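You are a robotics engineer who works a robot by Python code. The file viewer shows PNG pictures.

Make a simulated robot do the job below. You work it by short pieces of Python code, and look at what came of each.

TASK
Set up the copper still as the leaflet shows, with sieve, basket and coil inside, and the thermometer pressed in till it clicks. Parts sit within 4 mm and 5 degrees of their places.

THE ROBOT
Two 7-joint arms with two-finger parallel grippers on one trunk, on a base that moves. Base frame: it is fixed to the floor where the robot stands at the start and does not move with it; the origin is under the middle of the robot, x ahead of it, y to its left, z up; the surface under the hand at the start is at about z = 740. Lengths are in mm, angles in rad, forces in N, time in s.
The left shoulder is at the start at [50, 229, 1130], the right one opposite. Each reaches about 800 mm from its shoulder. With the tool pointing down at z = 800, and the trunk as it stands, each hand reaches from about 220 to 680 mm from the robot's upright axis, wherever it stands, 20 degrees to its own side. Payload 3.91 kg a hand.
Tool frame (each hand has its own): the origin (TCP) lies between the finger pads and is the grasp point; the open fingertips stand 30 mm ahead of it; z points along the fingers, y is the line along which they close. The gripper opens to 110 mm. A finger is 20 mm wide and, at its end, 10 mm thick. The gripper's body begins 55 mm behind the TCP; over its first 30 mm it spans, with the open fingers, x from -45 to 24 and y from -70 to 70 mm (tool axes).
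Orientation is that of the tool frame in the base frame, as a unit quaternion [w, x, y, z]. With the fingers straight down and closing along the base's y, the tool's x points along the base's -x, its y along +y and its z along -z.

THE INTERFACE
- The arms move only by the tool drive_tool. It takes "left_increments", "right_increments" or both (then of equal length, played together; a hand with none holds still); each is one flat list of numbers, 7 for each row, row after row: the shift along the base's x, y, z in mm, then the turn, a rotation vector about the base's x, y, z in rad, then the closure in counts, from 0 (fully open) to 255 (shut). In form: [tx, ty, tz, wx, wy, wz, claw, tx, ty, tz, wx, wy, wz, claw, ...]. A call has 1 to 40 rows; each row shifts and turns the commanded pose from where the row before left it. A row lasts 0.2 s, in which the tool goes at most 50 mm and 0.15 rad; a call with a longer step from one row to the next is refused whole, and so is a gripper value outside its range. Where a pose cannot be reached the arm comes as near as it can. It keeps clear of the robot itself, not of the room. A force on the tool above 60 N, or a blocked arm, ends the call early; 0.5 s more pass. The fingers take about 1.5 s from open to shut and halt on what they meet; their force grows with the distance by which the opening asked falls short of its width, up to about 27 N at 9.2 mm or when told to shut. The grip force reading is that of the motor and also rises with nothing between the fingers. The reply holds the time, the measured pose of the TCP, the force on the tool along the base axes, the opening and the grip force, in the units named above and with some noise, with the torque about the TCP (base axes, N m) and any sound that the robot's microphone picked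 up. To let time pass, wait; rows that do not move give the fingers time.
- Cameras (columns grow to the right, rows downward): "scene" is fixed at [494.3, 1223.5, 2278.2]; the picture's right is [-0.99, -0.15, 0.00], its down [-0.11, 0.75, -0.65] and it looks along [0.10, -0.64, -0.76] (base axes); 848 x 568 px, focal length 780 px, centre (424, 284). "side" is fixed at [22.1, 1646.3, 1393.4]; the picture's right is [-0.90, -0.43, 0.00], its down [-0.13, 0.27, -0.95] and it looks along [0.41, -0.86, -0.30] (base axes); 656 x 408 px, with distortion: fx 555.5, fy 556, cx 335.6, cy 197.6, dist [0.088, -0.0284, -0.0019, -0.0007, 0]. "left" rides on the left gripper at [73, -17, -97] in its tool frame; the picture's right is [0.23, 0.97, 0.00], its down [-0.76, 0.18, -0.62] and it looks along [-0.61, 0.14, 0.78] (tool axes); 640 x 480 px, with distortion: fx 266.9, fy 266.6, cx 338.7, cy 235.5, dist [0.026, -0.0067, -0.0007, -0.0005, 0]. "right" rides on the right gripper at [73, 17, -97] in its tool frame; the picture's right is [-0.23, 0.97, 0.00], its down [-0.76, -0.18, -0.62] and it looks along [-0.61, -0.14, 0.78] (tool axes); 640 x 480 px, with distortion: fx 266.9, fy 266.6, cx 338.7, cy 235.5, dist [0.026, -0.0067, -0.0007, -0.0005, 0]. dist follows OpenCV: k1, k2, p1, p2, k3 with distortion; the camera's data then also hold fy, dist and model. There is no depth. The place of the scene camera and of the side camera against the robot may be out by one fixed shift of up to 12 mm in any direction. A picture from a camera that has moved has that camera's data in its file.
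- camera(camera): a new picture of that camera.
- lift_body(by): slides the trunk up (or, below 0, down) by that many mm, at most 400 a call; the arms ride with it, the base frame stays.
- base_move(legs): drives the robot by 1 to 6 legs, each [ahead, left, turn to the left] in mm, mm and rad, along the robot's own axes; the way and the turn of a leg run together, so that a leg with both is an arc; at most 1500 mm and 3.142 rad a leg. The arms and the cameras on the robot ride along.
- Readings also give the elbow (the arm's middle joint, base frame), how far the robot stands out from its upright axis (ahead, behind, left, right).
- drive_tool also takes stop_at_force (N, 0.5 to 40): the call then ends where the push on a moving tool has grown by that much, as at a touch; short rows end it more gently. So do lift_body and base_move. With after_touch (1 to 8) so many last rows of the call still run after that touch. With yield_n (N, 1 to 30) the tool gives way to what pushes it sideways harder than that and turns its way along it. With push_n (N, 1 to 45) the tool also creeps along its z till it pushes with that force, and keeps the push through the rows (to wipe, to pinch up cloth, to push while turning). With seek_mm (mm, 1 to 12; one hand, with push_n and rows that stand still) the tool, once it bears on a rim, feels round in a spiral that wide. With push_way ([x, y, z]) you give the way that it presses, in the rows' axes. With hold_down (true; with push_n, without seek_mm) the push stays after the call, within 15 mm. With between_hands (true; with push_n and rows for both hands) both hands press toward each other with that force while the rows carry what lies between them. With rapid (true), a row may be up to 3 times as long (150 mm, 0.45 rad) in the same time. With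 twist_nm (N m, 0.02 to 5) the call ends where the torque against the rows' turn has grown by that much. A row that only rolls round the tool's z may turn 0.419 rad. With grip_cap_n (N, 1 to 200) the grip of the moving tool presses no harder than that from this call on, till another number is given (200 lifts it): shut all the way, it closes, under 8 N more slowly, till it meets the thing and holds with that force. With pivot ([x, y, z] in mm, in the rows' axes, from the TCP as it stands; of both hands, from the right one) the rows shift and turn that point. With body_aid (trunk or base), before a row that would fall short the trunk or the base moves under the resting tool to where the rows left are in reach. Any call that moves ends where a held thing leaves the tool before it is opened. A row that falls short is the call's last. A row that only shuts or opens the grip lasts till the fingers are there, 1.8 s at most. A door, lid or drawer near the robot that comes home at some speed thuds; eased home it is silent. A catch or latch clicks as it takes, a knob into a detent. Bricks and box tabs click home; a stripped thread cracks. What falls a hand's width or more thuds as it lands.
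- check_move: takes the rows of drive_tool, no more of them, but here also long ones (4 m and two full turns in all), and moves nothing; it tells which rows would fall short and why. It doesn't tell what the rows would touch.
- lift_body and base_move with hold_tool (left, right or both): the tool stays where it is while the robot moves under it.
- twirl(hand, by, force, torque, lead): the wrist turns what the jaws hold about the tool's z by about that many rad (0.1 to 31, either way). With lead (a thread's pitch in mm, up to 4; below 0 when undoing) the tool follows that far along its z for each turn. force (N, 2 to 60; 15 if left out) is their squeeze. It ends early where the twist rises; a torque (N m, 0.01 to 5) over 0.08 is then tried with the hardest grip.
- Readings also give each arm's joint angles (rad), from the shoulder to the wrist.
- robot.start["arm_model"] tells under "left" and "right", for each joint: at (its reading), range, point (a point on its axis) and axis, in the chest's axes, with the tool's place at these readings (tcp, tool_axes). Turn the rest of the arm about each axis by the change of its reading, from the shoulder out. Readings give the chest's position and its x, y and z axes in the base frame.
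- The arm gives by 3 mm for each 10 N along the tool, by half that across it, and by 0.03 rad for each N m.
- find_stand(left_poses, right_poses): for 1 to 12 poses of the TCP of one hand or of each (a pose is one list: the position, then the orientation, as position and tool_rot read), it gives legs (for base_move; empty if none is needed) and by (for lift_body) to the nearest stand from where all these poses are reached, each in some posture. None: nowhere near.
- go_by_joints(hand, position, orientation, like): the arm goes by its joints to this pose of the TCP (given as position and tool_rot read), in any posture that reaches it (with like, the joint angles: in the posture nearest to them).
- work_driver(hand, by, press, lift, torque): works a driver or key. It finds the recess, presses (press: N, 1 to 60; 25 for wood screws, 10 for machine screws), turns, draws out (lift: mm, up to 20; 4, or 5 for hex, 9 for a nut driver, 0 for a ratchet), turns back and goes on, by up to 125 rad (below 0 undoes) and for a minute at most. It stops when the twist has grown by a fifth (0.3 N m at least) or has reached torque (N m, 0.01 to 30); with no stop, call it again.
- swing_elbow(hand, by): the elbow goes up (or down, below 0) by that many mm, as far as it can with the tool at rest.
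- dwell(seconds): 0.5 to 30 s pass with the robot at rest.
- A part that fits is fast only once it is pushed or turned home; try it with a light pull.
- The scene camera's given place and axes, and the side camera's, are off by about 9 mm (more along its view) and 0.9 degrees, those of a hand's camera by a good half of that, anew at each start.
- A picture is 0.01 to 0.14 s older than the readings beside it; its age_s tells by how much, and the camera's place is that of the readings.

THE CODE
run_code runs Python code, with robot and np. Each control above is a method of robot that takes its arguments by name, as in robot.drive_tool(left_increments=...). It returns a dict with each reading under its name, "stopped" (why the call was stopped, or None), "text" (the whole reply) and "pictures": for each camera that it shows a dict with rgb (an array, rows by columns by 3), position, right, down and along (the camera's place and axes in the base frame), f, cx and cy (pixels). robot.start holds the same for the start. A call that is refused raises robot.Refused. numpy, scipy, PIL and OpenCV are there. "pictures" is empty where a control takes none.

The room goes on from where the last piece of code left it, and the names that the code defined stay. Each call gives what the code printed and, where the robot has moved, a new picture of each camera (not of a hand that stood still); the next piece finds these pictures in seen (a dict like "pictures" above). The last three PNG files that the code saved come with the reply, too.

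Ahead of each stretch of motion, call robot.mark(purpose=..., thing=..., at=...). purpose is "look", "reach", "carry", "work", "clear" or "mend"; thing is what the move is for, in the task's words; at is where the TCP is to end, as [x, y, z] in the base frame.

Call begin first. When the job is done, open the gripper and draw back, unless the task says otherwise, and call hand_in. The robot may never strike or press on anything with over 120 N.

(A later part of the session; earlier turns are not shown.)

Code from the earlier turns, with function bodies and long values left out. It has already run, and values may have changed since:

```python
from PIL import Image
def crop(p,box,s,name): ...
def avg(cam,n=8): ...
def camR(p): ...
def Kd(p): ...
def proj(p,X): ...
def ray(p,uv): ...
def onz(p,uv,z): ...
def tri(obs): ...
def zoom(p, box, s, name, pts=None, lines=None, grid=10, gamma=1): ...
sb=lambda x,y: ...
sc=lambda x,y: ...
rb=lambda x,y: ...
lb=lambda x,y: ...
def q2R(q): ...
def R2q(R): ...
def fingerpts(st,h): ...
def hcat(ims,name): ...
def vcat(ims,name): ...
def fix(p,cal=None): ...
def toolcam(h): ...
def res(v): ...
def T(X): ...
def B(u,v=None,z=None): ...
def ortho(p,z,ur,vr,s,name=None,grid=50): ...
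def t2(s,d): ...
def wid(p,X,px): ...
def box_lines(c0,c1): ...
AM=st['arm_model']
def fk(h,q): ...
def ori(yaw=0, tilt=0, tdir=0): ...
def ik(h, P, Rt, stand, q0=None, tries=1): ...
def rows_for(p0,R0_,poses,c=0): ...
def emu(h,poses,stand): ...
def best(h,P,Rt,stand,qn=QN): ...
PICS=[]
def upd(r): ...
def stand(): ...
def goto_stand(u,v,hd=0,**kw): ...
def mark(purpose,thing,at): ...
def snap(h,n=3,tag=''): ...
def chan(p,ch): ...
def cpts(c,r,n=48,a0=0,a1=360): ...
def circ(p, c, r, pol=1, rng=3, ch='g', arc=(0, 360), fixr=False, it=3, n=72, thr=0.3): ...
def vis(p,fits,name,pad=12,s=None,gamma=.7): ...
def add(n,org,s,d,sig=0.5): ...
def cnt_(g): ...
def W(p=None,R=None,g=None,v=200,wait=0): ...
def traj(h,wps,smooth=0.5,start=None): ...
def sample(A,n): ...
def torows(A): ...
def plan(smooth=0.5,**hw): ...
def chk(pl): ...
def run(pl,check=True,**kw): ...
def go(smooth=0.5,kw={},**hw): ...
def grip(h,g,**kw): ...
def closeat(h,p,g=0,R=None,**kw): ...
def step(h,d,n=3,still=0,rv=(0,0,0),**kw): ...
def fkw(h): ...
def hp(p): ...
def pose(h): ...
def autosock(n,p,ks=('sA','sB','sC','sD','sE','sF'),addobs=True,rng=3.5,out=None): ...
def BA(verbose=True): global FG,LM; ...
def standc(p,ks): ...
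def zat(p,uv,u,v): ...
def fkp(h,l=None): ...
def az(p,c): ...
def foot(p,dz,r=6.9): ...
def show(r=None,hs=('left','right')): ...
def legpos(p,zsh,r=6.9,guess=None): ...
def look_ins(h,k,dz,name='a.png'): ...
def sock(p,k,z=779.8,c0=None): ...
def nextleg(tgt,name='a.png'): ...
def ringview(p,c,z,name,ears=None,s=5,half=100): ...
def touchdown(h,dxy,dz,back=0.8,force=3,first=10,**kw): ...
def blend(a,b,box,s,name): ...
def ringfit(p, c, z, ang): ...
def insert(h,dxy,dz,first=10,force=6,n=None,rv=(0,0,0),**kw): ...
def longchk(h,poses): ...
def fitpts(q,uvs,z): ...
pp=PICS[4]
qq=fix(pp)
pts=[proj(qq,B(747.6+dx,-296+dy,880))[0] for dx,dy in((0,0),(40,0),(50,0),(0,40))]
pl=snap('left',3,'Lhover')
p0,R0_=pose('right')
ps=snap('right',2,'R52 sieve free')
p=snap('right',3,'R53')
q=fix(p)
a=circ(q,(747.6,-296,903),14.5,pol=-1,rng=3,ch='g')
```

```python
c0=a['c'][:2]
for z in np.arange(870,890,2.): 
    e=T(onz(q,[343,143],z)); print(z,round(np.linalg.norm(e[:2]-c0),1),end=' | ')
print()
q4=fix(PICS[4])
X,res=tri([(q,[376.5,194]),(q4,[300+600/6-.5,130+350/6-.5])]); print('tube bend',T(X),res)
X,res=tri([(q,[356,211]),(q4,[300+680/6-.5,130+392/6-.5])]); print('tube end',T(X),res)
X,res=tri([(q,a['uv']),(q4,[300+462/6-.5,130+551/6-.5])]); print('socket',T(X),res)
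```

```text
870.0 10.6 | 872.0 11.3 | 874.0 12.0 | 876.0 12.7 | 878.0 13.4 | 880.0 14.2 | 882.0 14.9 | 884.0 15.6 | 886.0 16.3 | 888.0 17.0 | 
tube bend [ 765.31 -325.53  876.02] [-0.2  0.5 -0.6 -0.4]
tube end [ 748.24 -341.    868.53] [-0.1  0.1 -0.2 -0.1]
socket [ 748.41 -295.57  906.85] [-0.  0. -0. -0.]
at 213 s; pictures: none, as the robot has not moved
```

```python
q53=q; a53=a
tg=(748.1,-297.0,915)
mark('reach','coil',tg)
r=go(0.4,right=[W((748.1,-297,932),ori(-90),44,90),W(tg,ori(-90),42,60)])
p=snap('right',3,'R54'); q=fix(p); P=hp(p)[0]
a=circ(q,(748,-297,904),14.6,pol=-1,rng=3,ch='g'); print(np.round(a['c'],2),a['r'],a['frac'],P,fkp('right'))
for z in (900,902,904,906,908):
    a1=circ(q,(748,-297,z),14.6,pol=-1,rng=3,ch='g'); a2=circ(q53,(748,-297,z),14.6,pol=-1,rng=3,ch='g'); print(z,np.round(a1['c'][:2],2),round(a1['r'],2),np.round(a2['c'][:2],2),round(a2['r'],2))
zoom(p,(220,40,520,300),3.5,'r.png',grid=20,pts=[proj(q,B(*e))[0] for e in a['E'][::4]])
```

```text
check(5 rows): every row is in reach
right uvz [ 748.57 -298.24  915.07] zax [   -3.    -0. -1000.] gap 42.0 gf 0.1 F [ 0.31 -0.32 -0.6 ] Tq [0.02 0.03 0.02] q [1.487, 1.169, -1.545, 1.288, -1.588, 1.518, -1.452]
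[ 747.6  -297.92  904.  ] 14.603489364487386 0.8055555555555556 [ 748.57 -298.24  915.07] [ 747.95 -297.12  912.1 ]
900 [ 747.01 -300.55] 15.17 [ 747.8  -299.04] 15.01
902 [ 747.31 -299.24] 14.89 [ 747.98 -298.02] 14.8
904 [ 747.6  -297.92] 14.6 [ 748.16 -297.01] 14.58
906 [ 747.89 -296.61] 14.32 [ 748.34 -295.99] 14.37
908 [ 748.2  -295.28] 14.04 [ 748.52 -294.98] 14.16
at 214 s; pictures: scene, right, side, r.png
```

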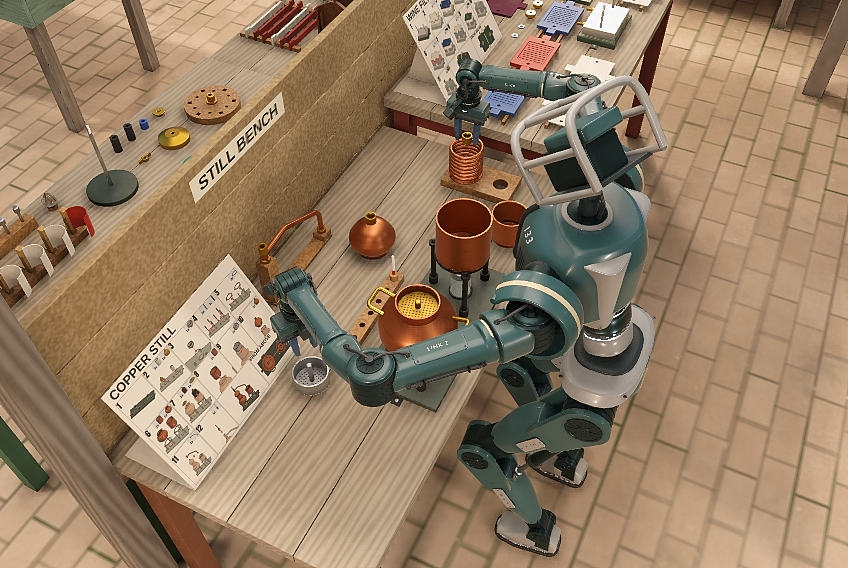

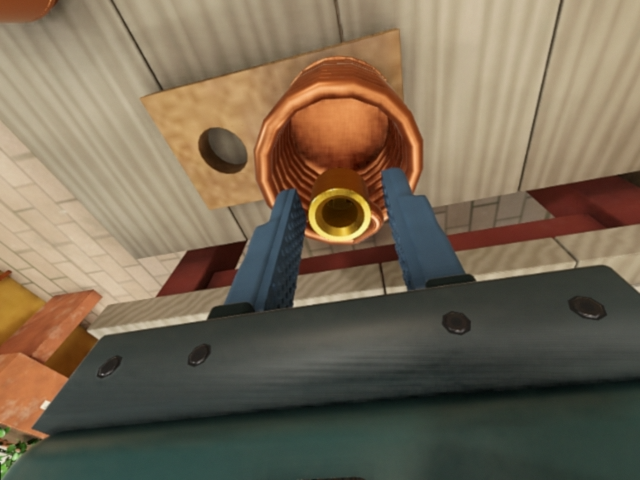

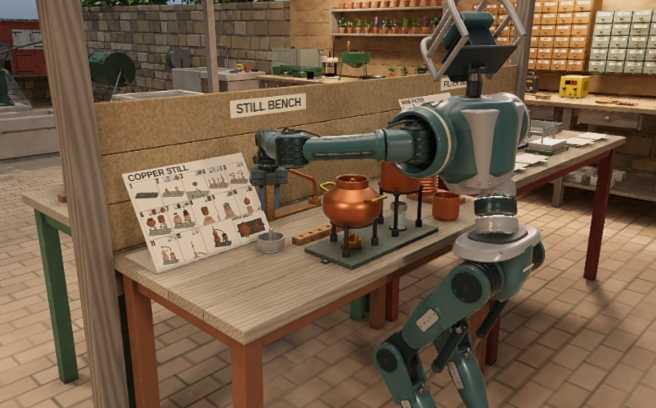

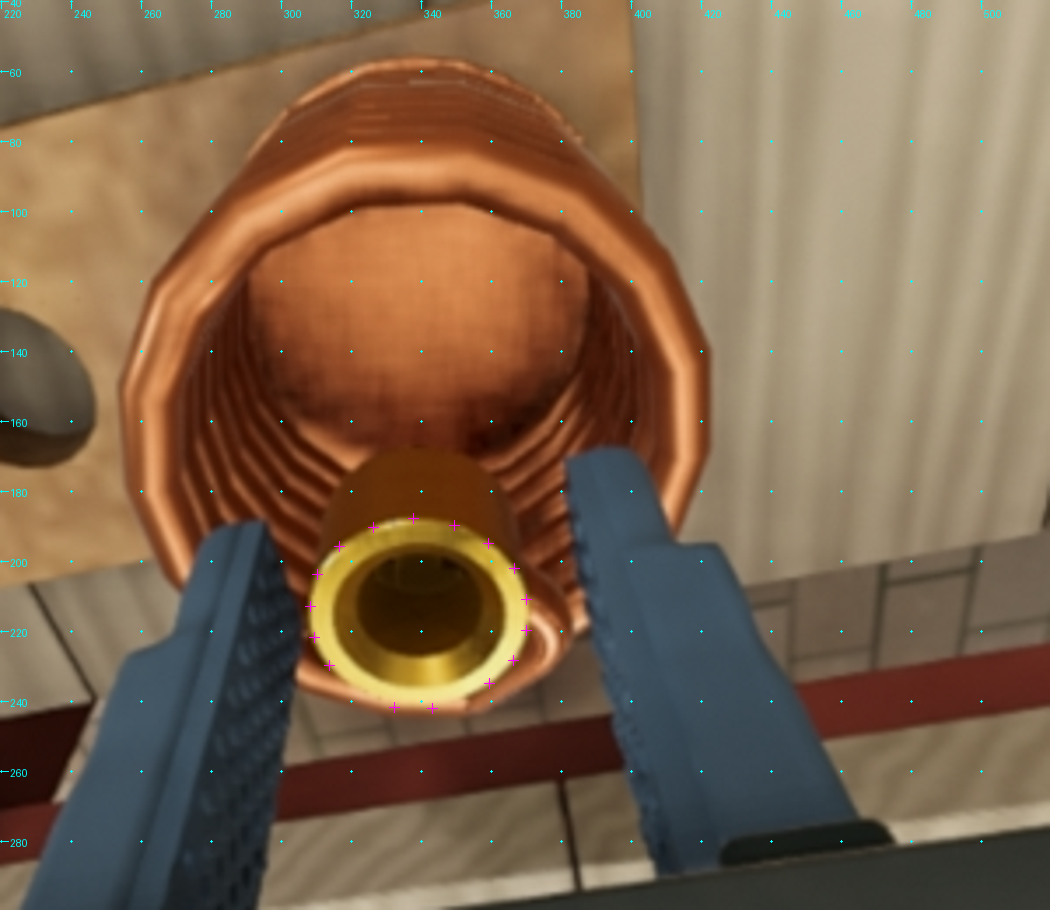

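```python
r=closeat('right',(747.7,-297.6,913.0))
pg=snap('right',3,'R55 coil gripped'); PG=hp(pg)[0]; print(PG,fkp('right'))
mark('carry','coil',(578.1,114.7,1090))
r=step('right',(0,0,36),n=5,still=2)
p=snap('right',3,'R56 coil lifted'); q=fix(p); P=hp(p)[0]
a=circ(q,(P[0],P[1],P[2]-8.5),14.6,pol=-1,rng=3,ch='g'); print(np.round(a['c'],2),a['r'],a['frac'],P,fkp('right'))
blend(pg,p,(220,30,480,280),4,'r.png')
c=snap('scene',3); zoom(c,(430,100,530,210),8,'c.png',grid=0)
```

```text
right uvz [ 745.92 -296.74  913.11] zax [   -2.     2. -1000.] gap 28.6 gf 27.4 F [-0.88  0.13 -0.6 ] Tq [ 0.01 -0.03  0.02] q [1.484, 1.175, -1.545, 1.297, -1.588, 1.511, -1.449]
[ 745.92 -296.74  913.11] [ 746.71 -296.91  911.05]
right uvz [ 749.43 -296.08  947.64] zax [   -3.    -1. -1000.] gap 28.6 gf 27.0 F [-0.1  -0.03 -3.4 ] Tq [0.01 0.   0.  ] q [1.543, 1.173, -1.515, 1.297, -1.59, 1.599, -1.449]
{'left_mean force': [-0.13, 0.08, -0.04], 'right_mean force': [0.27, -0.48, -3.37]}
[ 749.31 -296.    939.14] 14.568465678451002 0.8888888888888888 [ 749.43 -296.08  947.64] [ 748.47 -296.64  945.52]
at 217 s; pictures: scene, right, side, r.png, c.png
```

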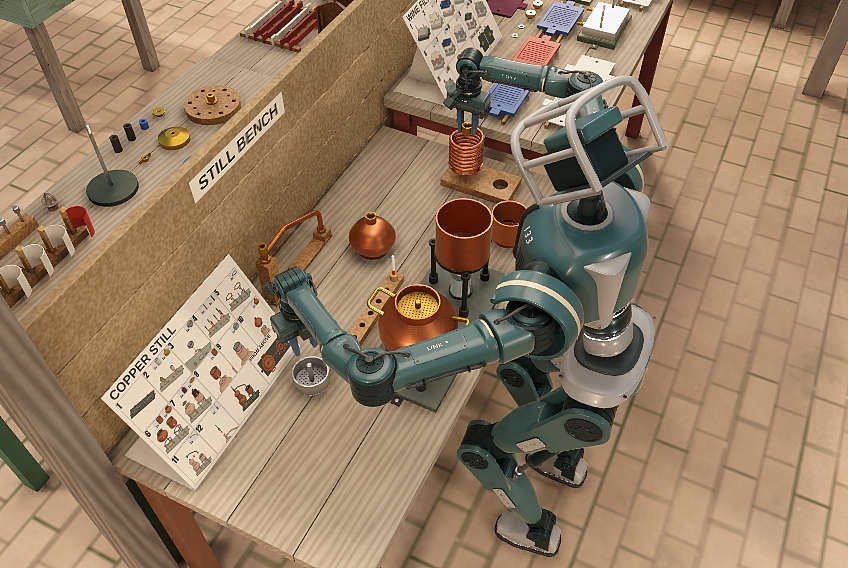

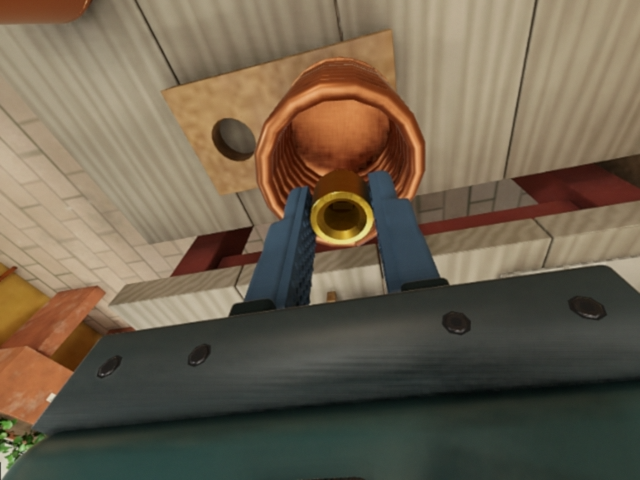

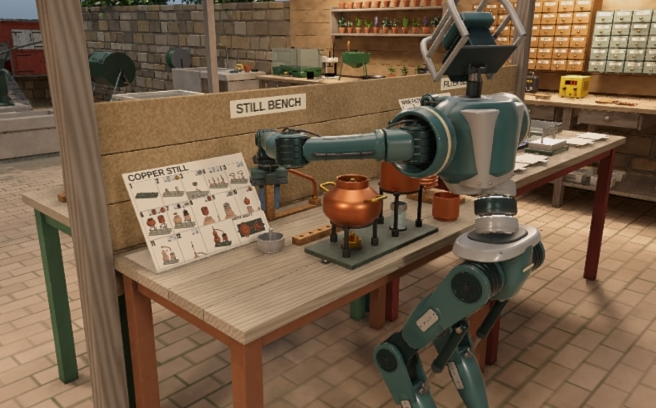

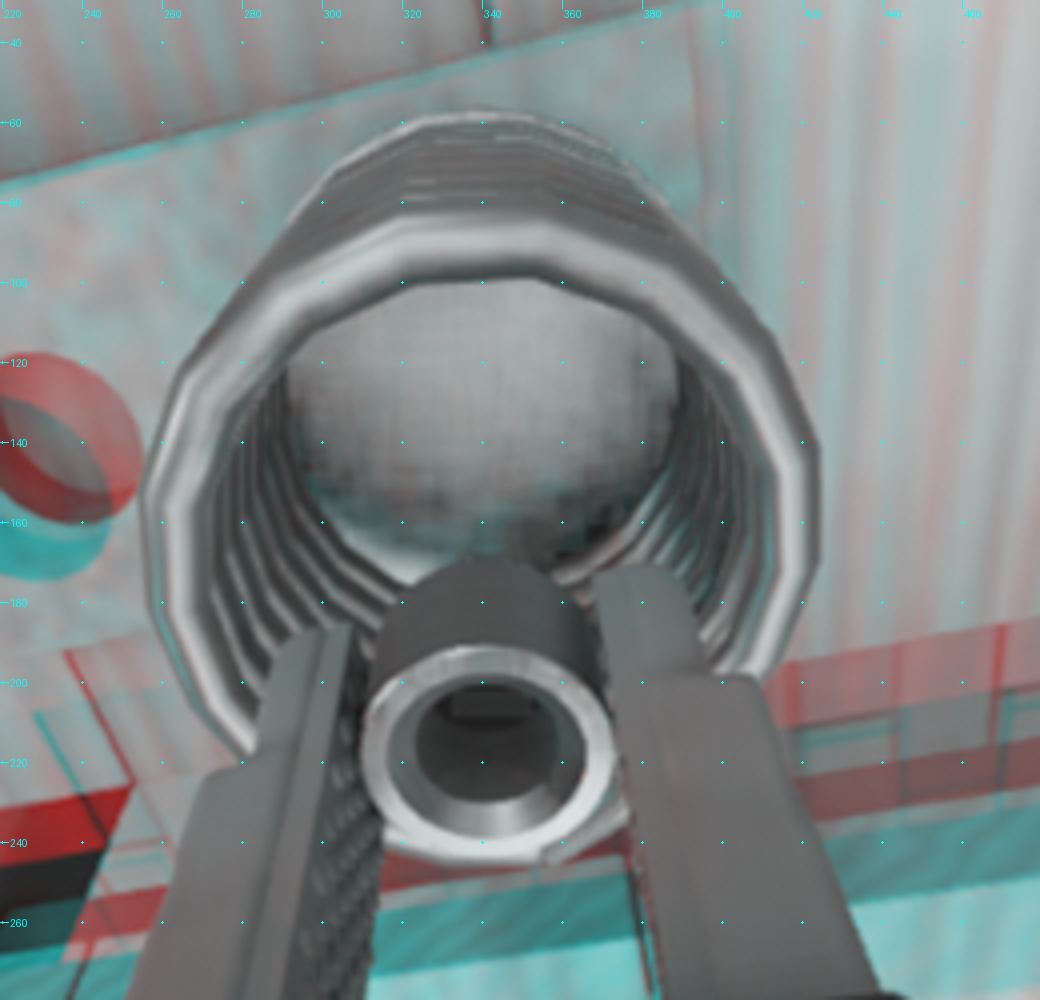

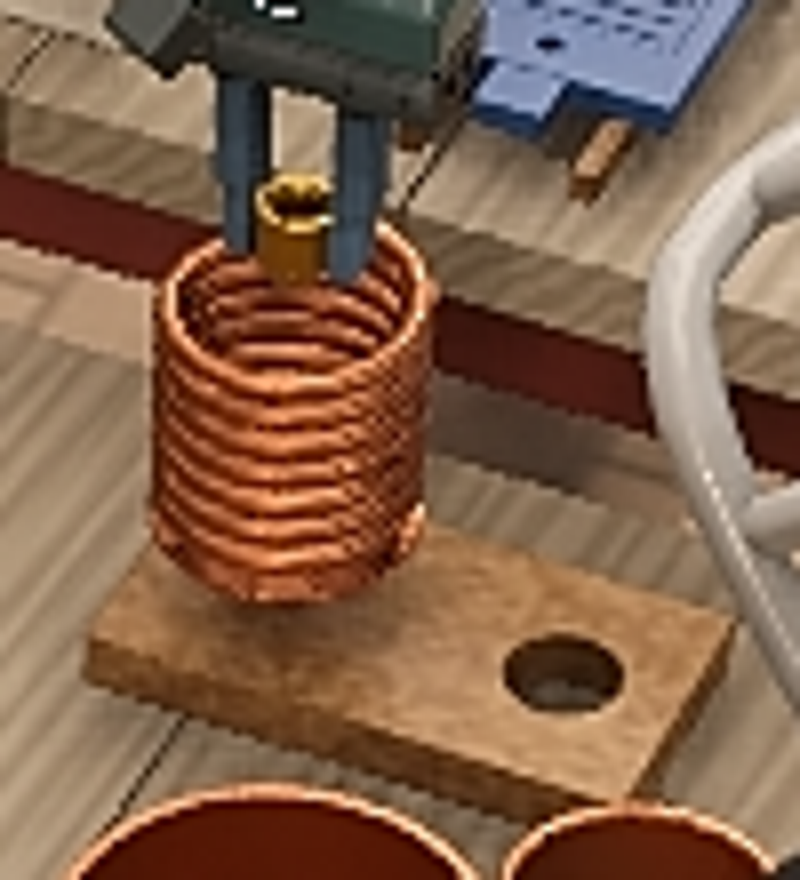

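```python
mark('carry','coil',(578.1,114.7,1100))
r=go(0.5,right=[W((742,-285,1000),ori(-90),0,140),W((630,-40,1208),ori(-90),0,215),W((580,100,1212),ori(-90),0,190),W((578.1,114.7,1200),ori(-90),0,100),W((578.1,114.7,1170),ori(-90),0,100),W((578.1,114.7,1100),ori(-90),0,120)])
p=snap('right',3,'R57 coil in bucket'); q=fix(p); P=hp(p)[0]
a=circ(q,(P[0],P[1],P[2]-8.5),14.6,pol=-1,rng=3,ch='g'); print(np.round(a['c'],2),a['r'],a['frac'],P,fkp('right'))
zoom(p,(200,0,500,280),3.6,'r.png',grid=20)
```

```text
check(22 rows): every row is in reach
right uvz [ 575.98  113.62 1101.08] zax [    2.     2. -1000.] gap 28.6 gf 26.6 F [ 0.34 -0.73 -3.9 ] Tq [ 0.02 -0.03 -0.01] q [2.269, 0.553, -1.744, 2.079, -0.956, 1.478, -0.119]
[ 575.39  113.53 1092.58] 14.927407223735813 0.6666666666666666 [ 575.98  113.62 1101.08] [ 576.43  114.1  1097.98]
at 222 s; pictures: scene, right, side, r.png
```

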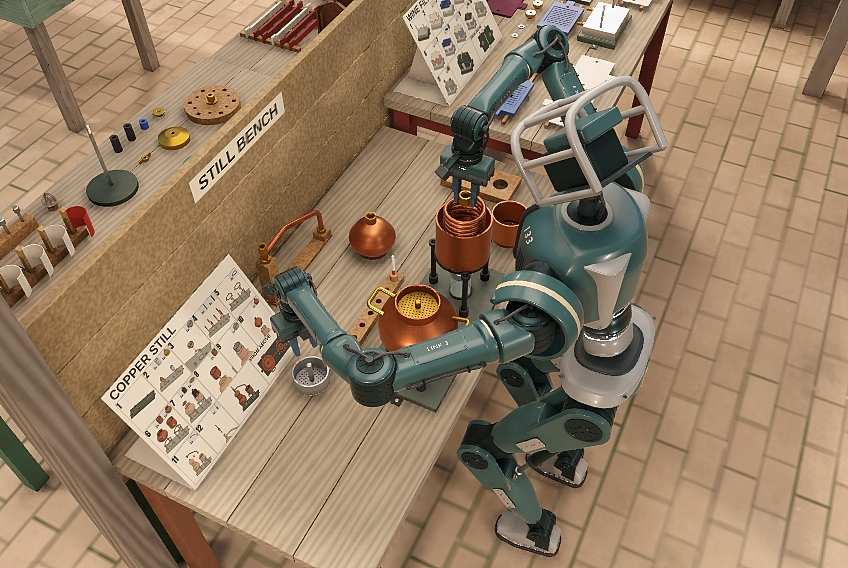

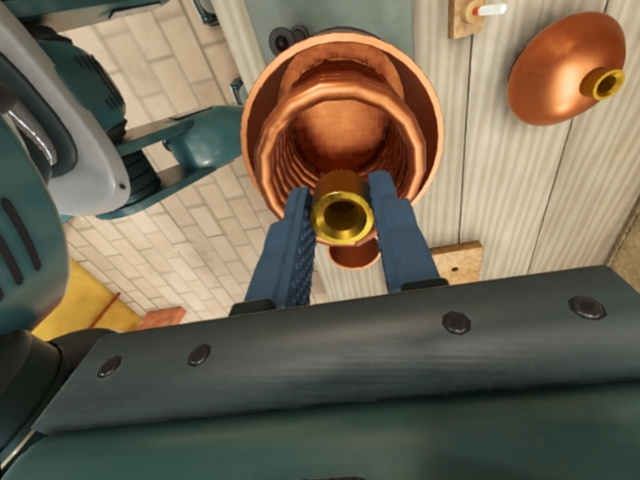

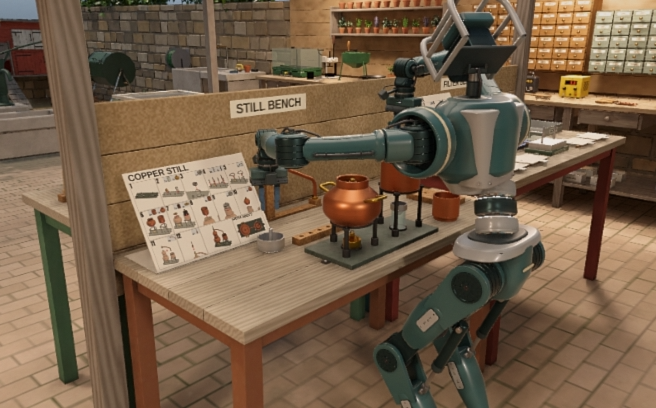

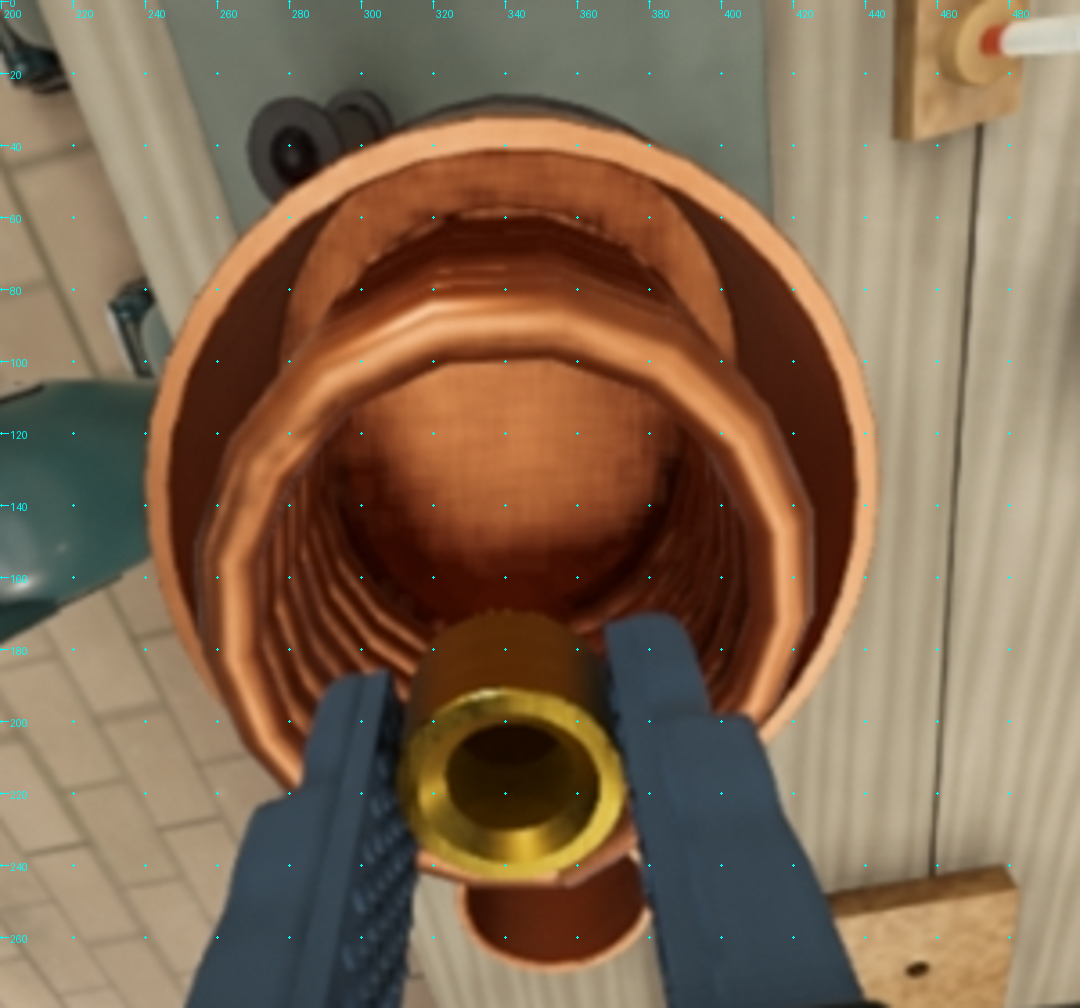

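```python
for z in (1017,1019,1021,1023):
    a=circ(q,(577.5,114.7,z),65.5,pol=-1,rng=3,ch='g',arc=(-20,200)); b=circ(q,(577.5,114.7,z),61.5,pol=1,rng=2.5,ch='g',arc=(-20,200))
    print(z,np.round(a['c'],2),round(a['r'],2),round(a['frac'],2),'|',np.round(b['c'],2),round(b['r'],2),round(b['frac'],2))
print('floor',fitpts(q,[(277,98),(279,84),(285,69),(295,55),(383,52),(393,63),(401,80),(404,99)],906))
print('pinC',T(onz(q,[281,43],912)))
P,Rr=hp(p); print('spout',P+Rr[:,2]*160)
# coil tilt at pickup relative to tool
print(hp(pg)[1][:,2]*1000, hp(PICS[-2])[1][:,2]*1000)
blend(PICS[-2],p,(220,30,480,280),4,'r.png')
```

```text
1017 [ 576.54  112.66 1017.  ] 66.86 0.82 | [ 576.68  112.66 1017.  ] 63.43 0.93
1019 [ 576.7   113.44 1019.  ] 66.1 0.83 | [ 576.84  113.45 1019.  ] 62.7 0.93
1021 [ 576.86  114.23 1021.  ] 65.33 0.82 | [ 577.    114.22 1021.  ] 61.99 0.93
1023 [ 577.01  114.99 1023.  ] 64.59 0.83 | [ 577.16  115.   1023.  ] 61.27 0.93
floor [576.66 113.11  63.27   0.34]
pinC [540.25 180.3  912.  ]
spout [576.28 114.02 941.09]
[   -1.77     1.66 -1000.  ] [  -3.03   -1.25 -999.99]
at 222 s; pictures: r.png
```

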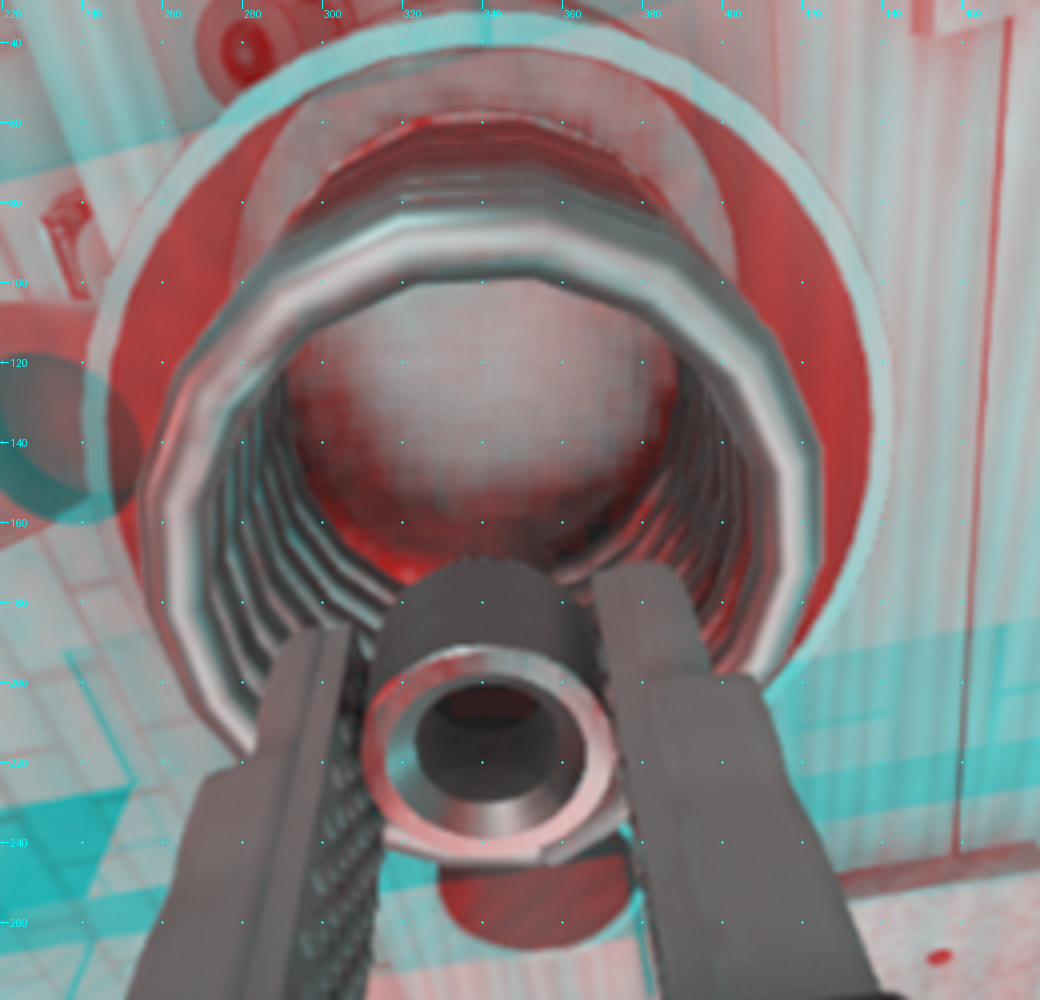

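```python
mark('carry','coil',(576.5,113.7,1054))
r=insert('right',(0.5,0.0),58,first=14,force=6)
p=snap('right',3,'R58 coil down'); q=fix(p); P=hp(p)[0]
a=circ(q,(577.5,114.7,1020.5),65.5,pol=-1,rng=3,ch='g',arc=(-20,200)); print(np.round(a['c'],2),round(a['r'],2),P)
blend(PICS[-2],p,(200,0,500,280),3.6,'r.png')
s=snap('side',3); zoom(s,(350,130,450,250),8,'s.png',grid=0)
```

```text
STOPPED: stopped in row 12 (right hand): the force on the tool changed by as much as was asked; the
right uvz [ 577.23  111.99 1057.06] zax [    3.     1. -1000.] gap 28.6 gf 27.0 F [-0.29 -0.41 -2.5 ] Tq [-0.02  0.04 -0.01] q [2.192, 0.552, -1.796, 2.143, -1.063, 1.396, -0.077]
travel 43.6 fk [ 578.08  113.88 1054.37]
[ 576.4   113.08 1020.5 ] 65.29 [ 577.23  111.99 1057.06]
at 225 s; pictures: scene, right, side, r.png, s.png
```

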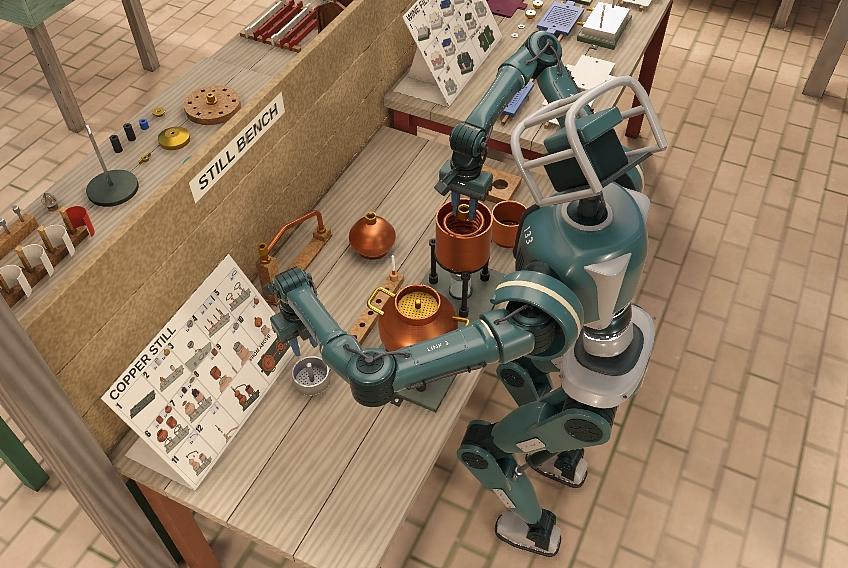

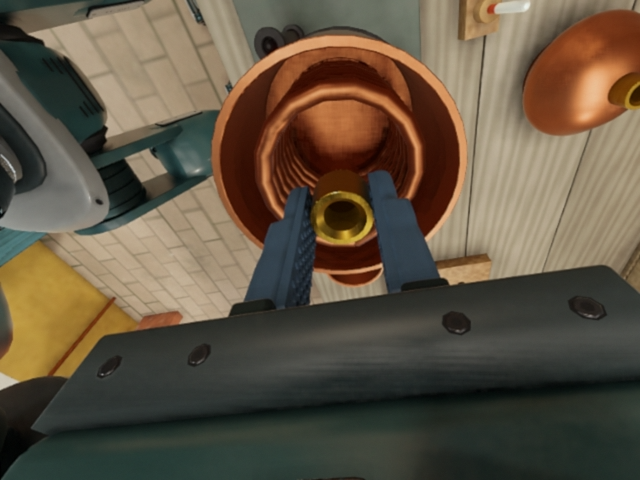

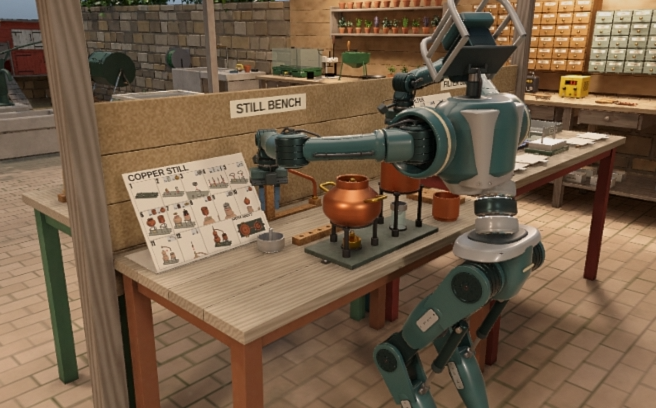

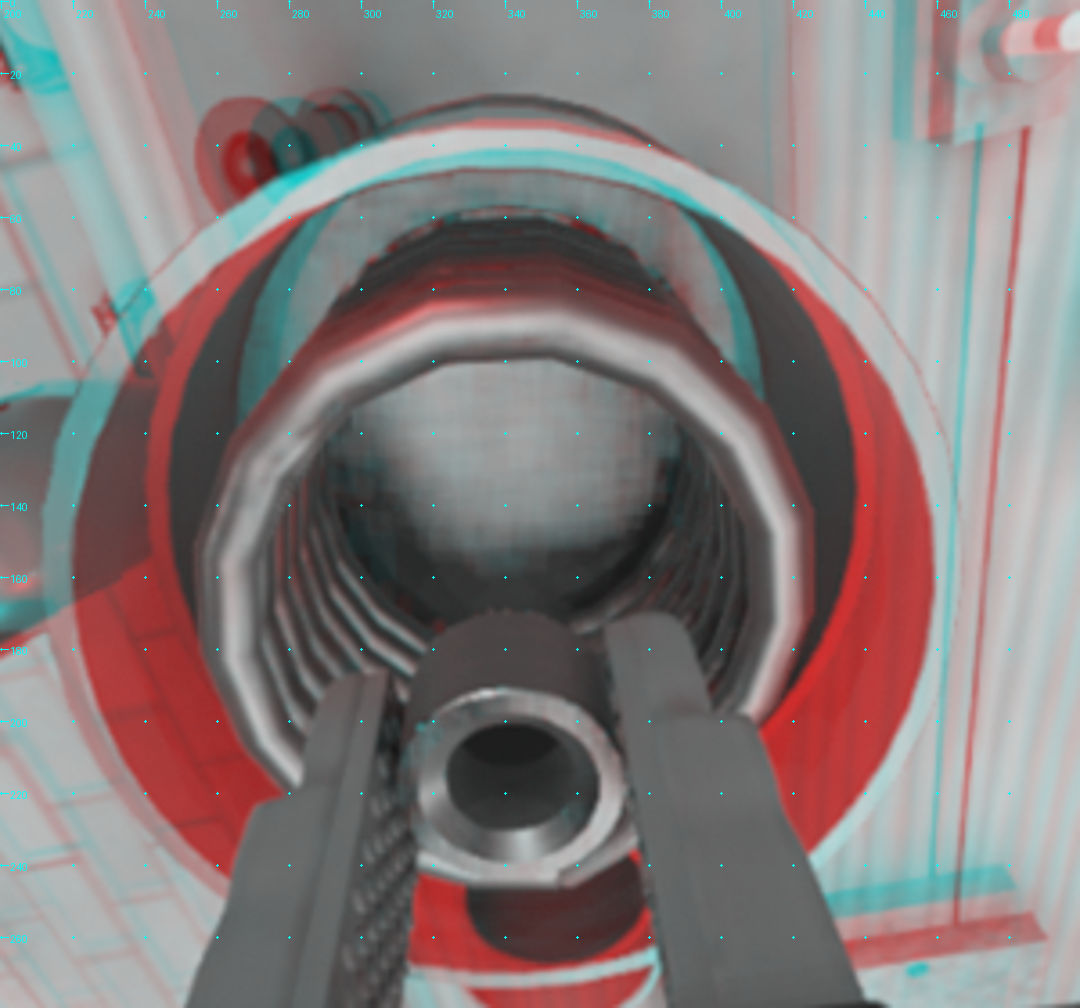

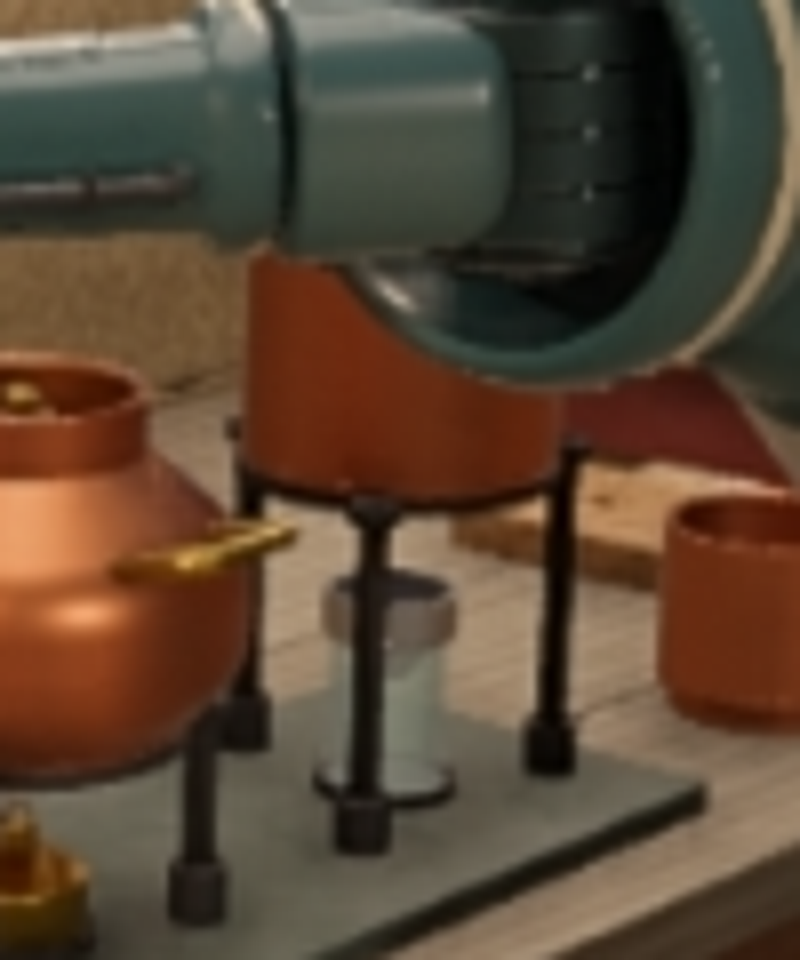

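```python
mark('clear','coil',(577,113,1100))
grip('right',44)
pf=snap('right',3,'R59 coil free'); qf=fix(pf); P=hp(pf)[0]
a=circ(qf,(P[0],P[1],P[2]-8.5),14.6,pol=-1,rng=3,ch='g'); print('coil socket',np.round(a['c'],2),a['r'],a['frac'],P)
a=circ(qf,(577.5,114.7,1020.5),65.5,pol=-1,rng=3,ch='g',arc=(-20,200)); print('rim',np.round(a['c'],2),round(a['r'],2))
p0,R0_=pose('right')
mark('reach','column',(547.5,-131.6,872))
r=go(0.5,right=[W((p0[0],p0[1],1098),ori(-90),48,130),W((568,10,1102),ori(-98),75,200),W((550,-120,1010),ori(-113),110,220),W((547.5,-131.6,920),ori(-120),110,200),W((547.5,-131.6,872),ori(-120),110,120)])
p=snap('right',3,'R60 over column'); q=fix(p); P=hp(p)[0]
for z in (822,825,828):
    a=circ(q,(547.5,-131.6,z),48.7,pol=-1,rng=3,ch='sat'); b=circ(q,(547.5,-131.6,z),45,pol=1,rng=2.5,ch='g')
    print(z,np.round(a['c'],2),round(a['r'],2),round(a['frac'],2),'|',np.round(b['c'],2),round(b['r'],2),round(b['frac'],2))
zoom(p,(180,40,520,300),3.2,'r.png',grid=20)
blend(PICS[-3],pf,(200,0,500,280),3,'r0.png')
```

```text
right uvz [ 577.32  112.01 1057.17] zax [    3.     1. -1000.] gap 43.9 gf 0.1 F [-0.   -0.32 -0.3 ] Tq [-0.02  0.02 -0.01] q [2.192, 0.552, -1.796, 2.142, -1.063, 1.396, -0.079]
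{'left_mean force': [-0.01, 0.25, 0.18], 'right_mean force': [0.13, 0.1, -0.87]}
coil socket [ 577.62  112.4  1048.67] 14.42735711593033 0.7777777777777778 [ 577.32  112.01 1057.17]
rim [ 576.37  113.03 1020.5 ] 65.36
check(15 rows): every row is in reach
right uvz [ 545.7  -129.22  872.02] zax [   -4.     5. -1000.] gap 109.3 gf 0.1 F [-0.45 -0.88  0.1 ] Tq [-0.01  0.02  0.04] q [1.826, 1.508, -2.128, 2.374, -1.773, 1.349, -0.161]
822 [ 543.9  -132.64  822.  ] 49.52 0.53 | [ 542.7  -134.39  822.  ] 47.72 0.71
825 [ 545.03 -131.56  825.  ] 48.47 0.51 | [ 543.75 -133.18  825.  ] 46.7 0.75
828 [ 546.42 -130.88  828.  ] 47.45 0.47 | [ 544.81 -131.98  828.  ] 45.69 0.78
at 229 s; pictures: scene, right, side, r.png, r0.png
```

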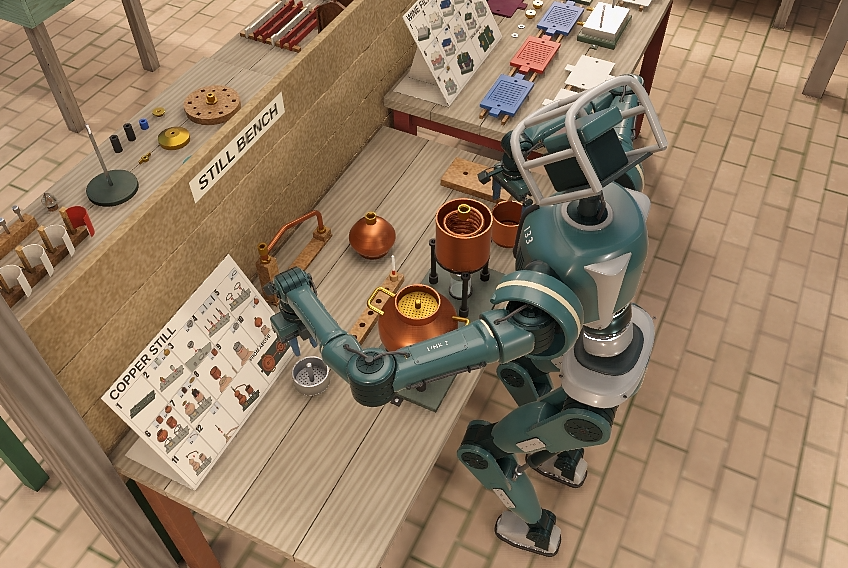

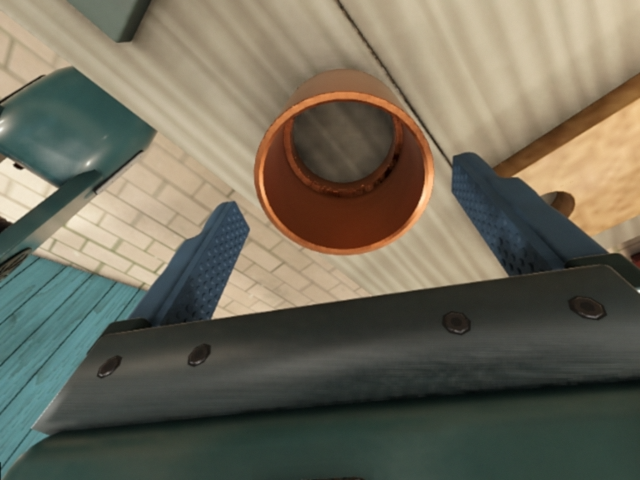

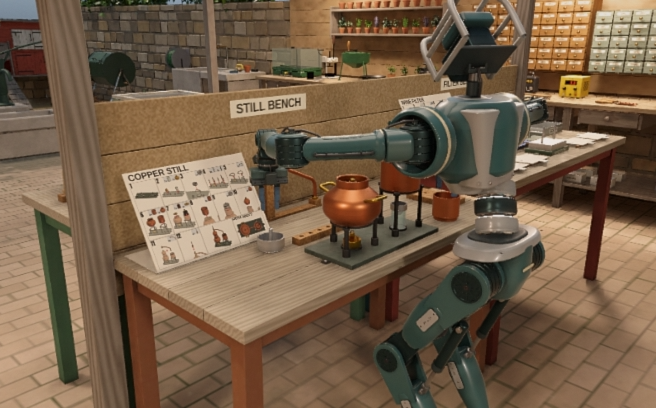

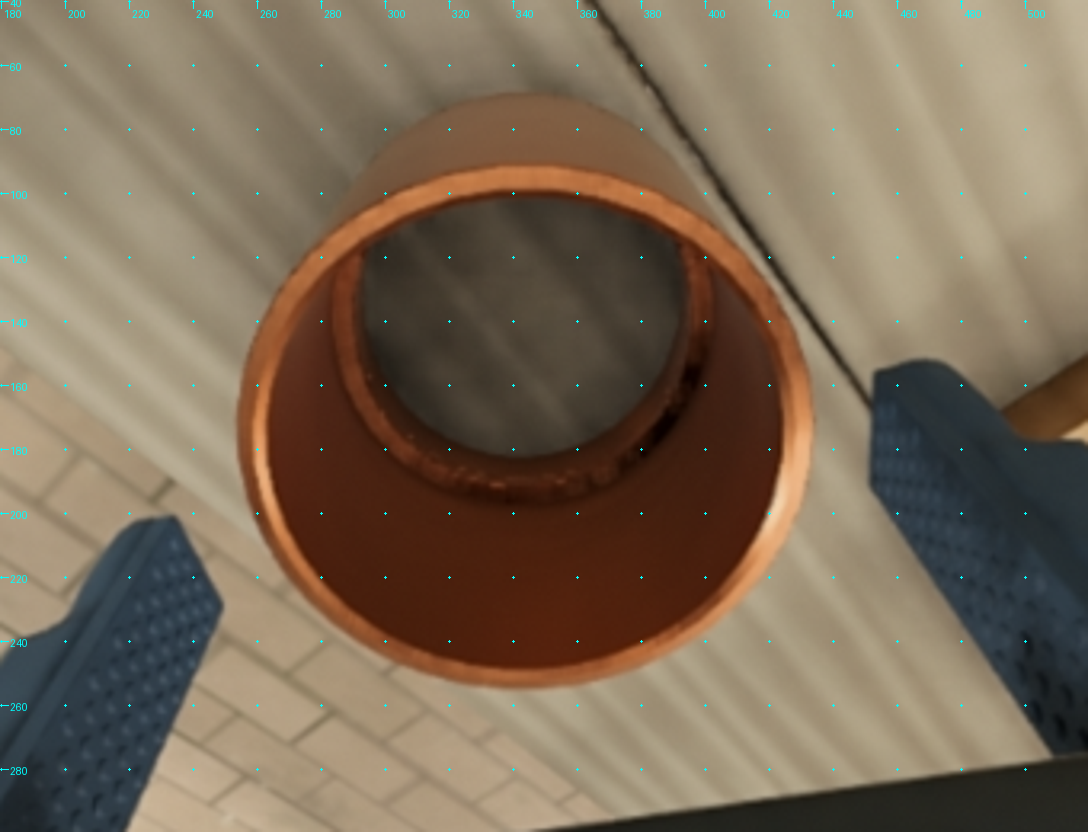

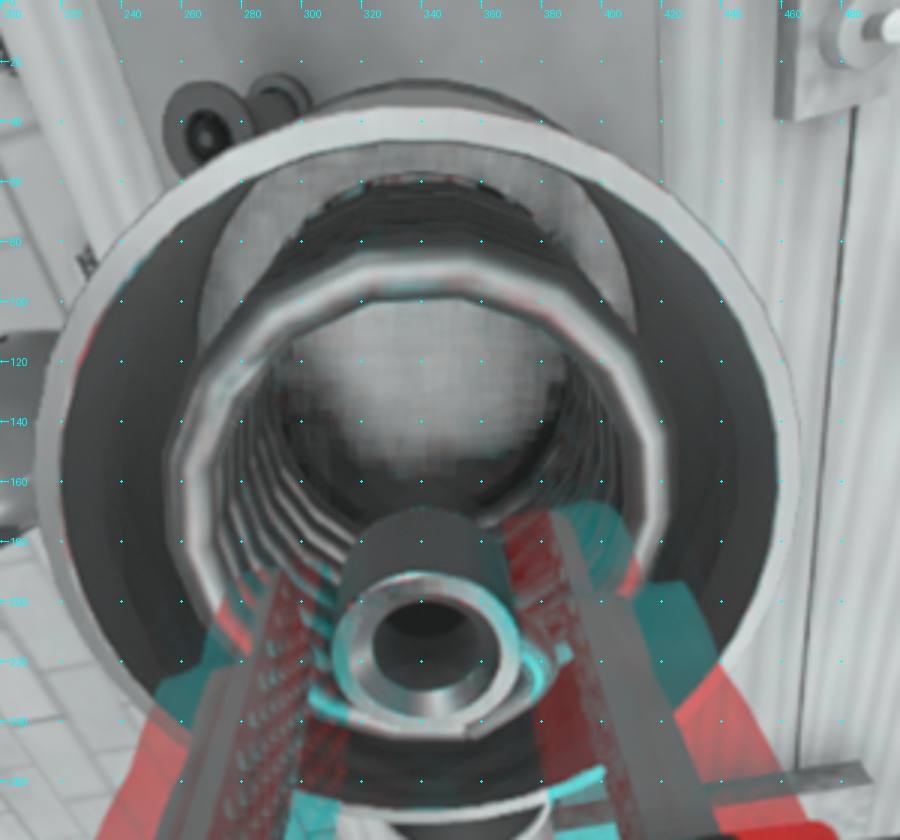

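```python
f=circ(q,(545.5,-131.6,742.5),40,pol=0,rng=4,ch='sat',arc=(140,340)); print('foot inner',np.round(f['c'],2),round(f['r'],2),round(f['frac'],2))
pts=[proj(q,B(*e))[0] for e in f['E'][::3]]
for z in (824,826,828,830,832):
    a=circ(q,(545.5,-131.6,z),49.5,pol=-1,rng=2.5,ch='sat'); b=circ(q,(545,-131.6,z),45.5,pol=1,rng=2,ch='g')
    print(z,np.round(a['c'],2),round(a['r'],2),round(a['frac'],2),'|',np.round(b['c'],2),round(b['r'],2),round(b['frac'],2))
    if z==828: pts+=[proj(q,B(*e))[0] for e in a['E'][::3]]+[proj(q,B(*e))[0] for e in b['E'][::3]]
zoom(p,(240,60,450,270),5,'r.png',grid=0,pts=pts)
```

```text
foot inner [ 544.94 -131.69  742.5 ] 40.33 0.93
824 [ 544.6 -131.9  824. ] 48.81 0.51 | [ 543.42 -133.58  824.  ] 47.04 0.74
826 [ 545.38 -131.19  826.  ] 48.11 0.5 | [ 544.11 -132.79  826.  ] 46.37 0.76
828 [ 544.17 -132.84  828.  ] 50.2 1.0 | [ 544.81 -131.98  828.  ] 45.69 0.74
830 [ 544.88 -132.02  830.  ] 49.46 1.0 | [ 545.5  -131.17  830.  ] 45.02 0.76
832 [ 545.59 -131.21  832.  ] 48.72 1.0 | [ 545.12 -131.48  832.  ] 45.85 0.5
at 229 s; pictures: r.png
```

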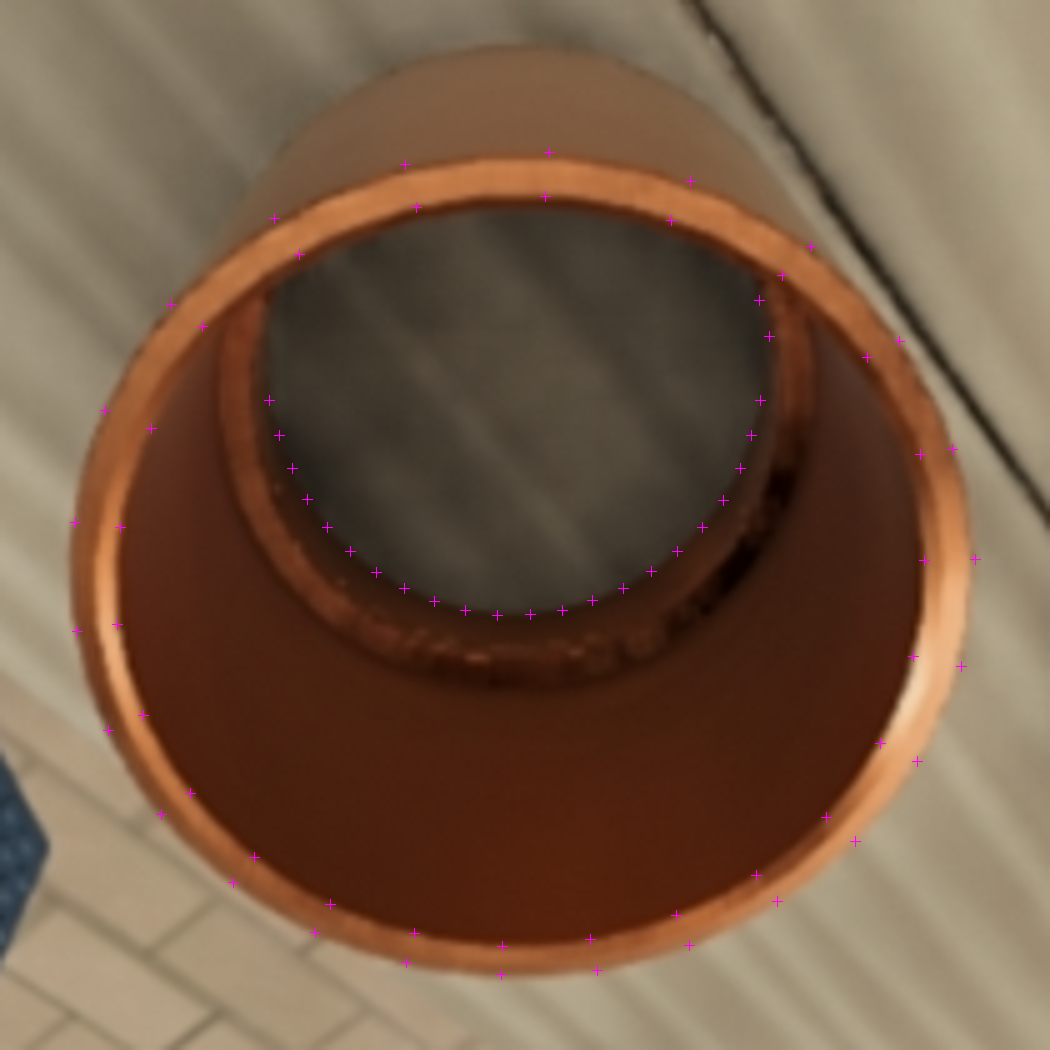

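```python
tg=(545.0,-131.7,823)
mark('reach','column',tg)
r=go(0.4,right=[W((545,-131.7,858),ori(-120),110,80),W(tg,ori(-120),110,70)])
p=snap('right',3,'R61 at column'); q=fix(p); P=hp(p)[0]
f=circ(q,(545,-131.7,742.5),40.3,pol=0,rng=3,ch='sat',arc=(140,340)); print('foot inner',np.round(f['c'],2),round(f['r'],2),round(f['frac'],2),P,fkp('right'))
for z in (828,830,832):
    a=circ(q,(545,-131.7,z),49.5,pol=-1,rng=2,ch='sat',arc=(-10,130)); print(z,np.round(a['c'],2),round(a['r'],2),round(a['frac'],2))
```

```text
check(6 rows): every row is in reach
right uvz [ 545.5  -130.9   821.59] zax [   -0.    -2. -1000.] gap 109.3 gf 0.0 F [-0.74 -0.97 -0.4 ] Tq [-0.01  0.02 -0.03] q [1.691, 1.445, -2.194, 2.313, -1.916, 1.199, -0.113]
foot inner [ 545.31 -131.58  742.5 ] 40.06 0.96 [ 545.5  -130.9   821.59] [ 546.25 -130.83  819.24]
828 [ 543.57 -134.07  828.  ] 51.18 0.97
830 [ 544.66 -132.82  830.  ] 50.03 1.0
832 [ 545.79 -131.54  832.  ] 48.85 1.0
at 230 s; pictures: scene, right, side
```

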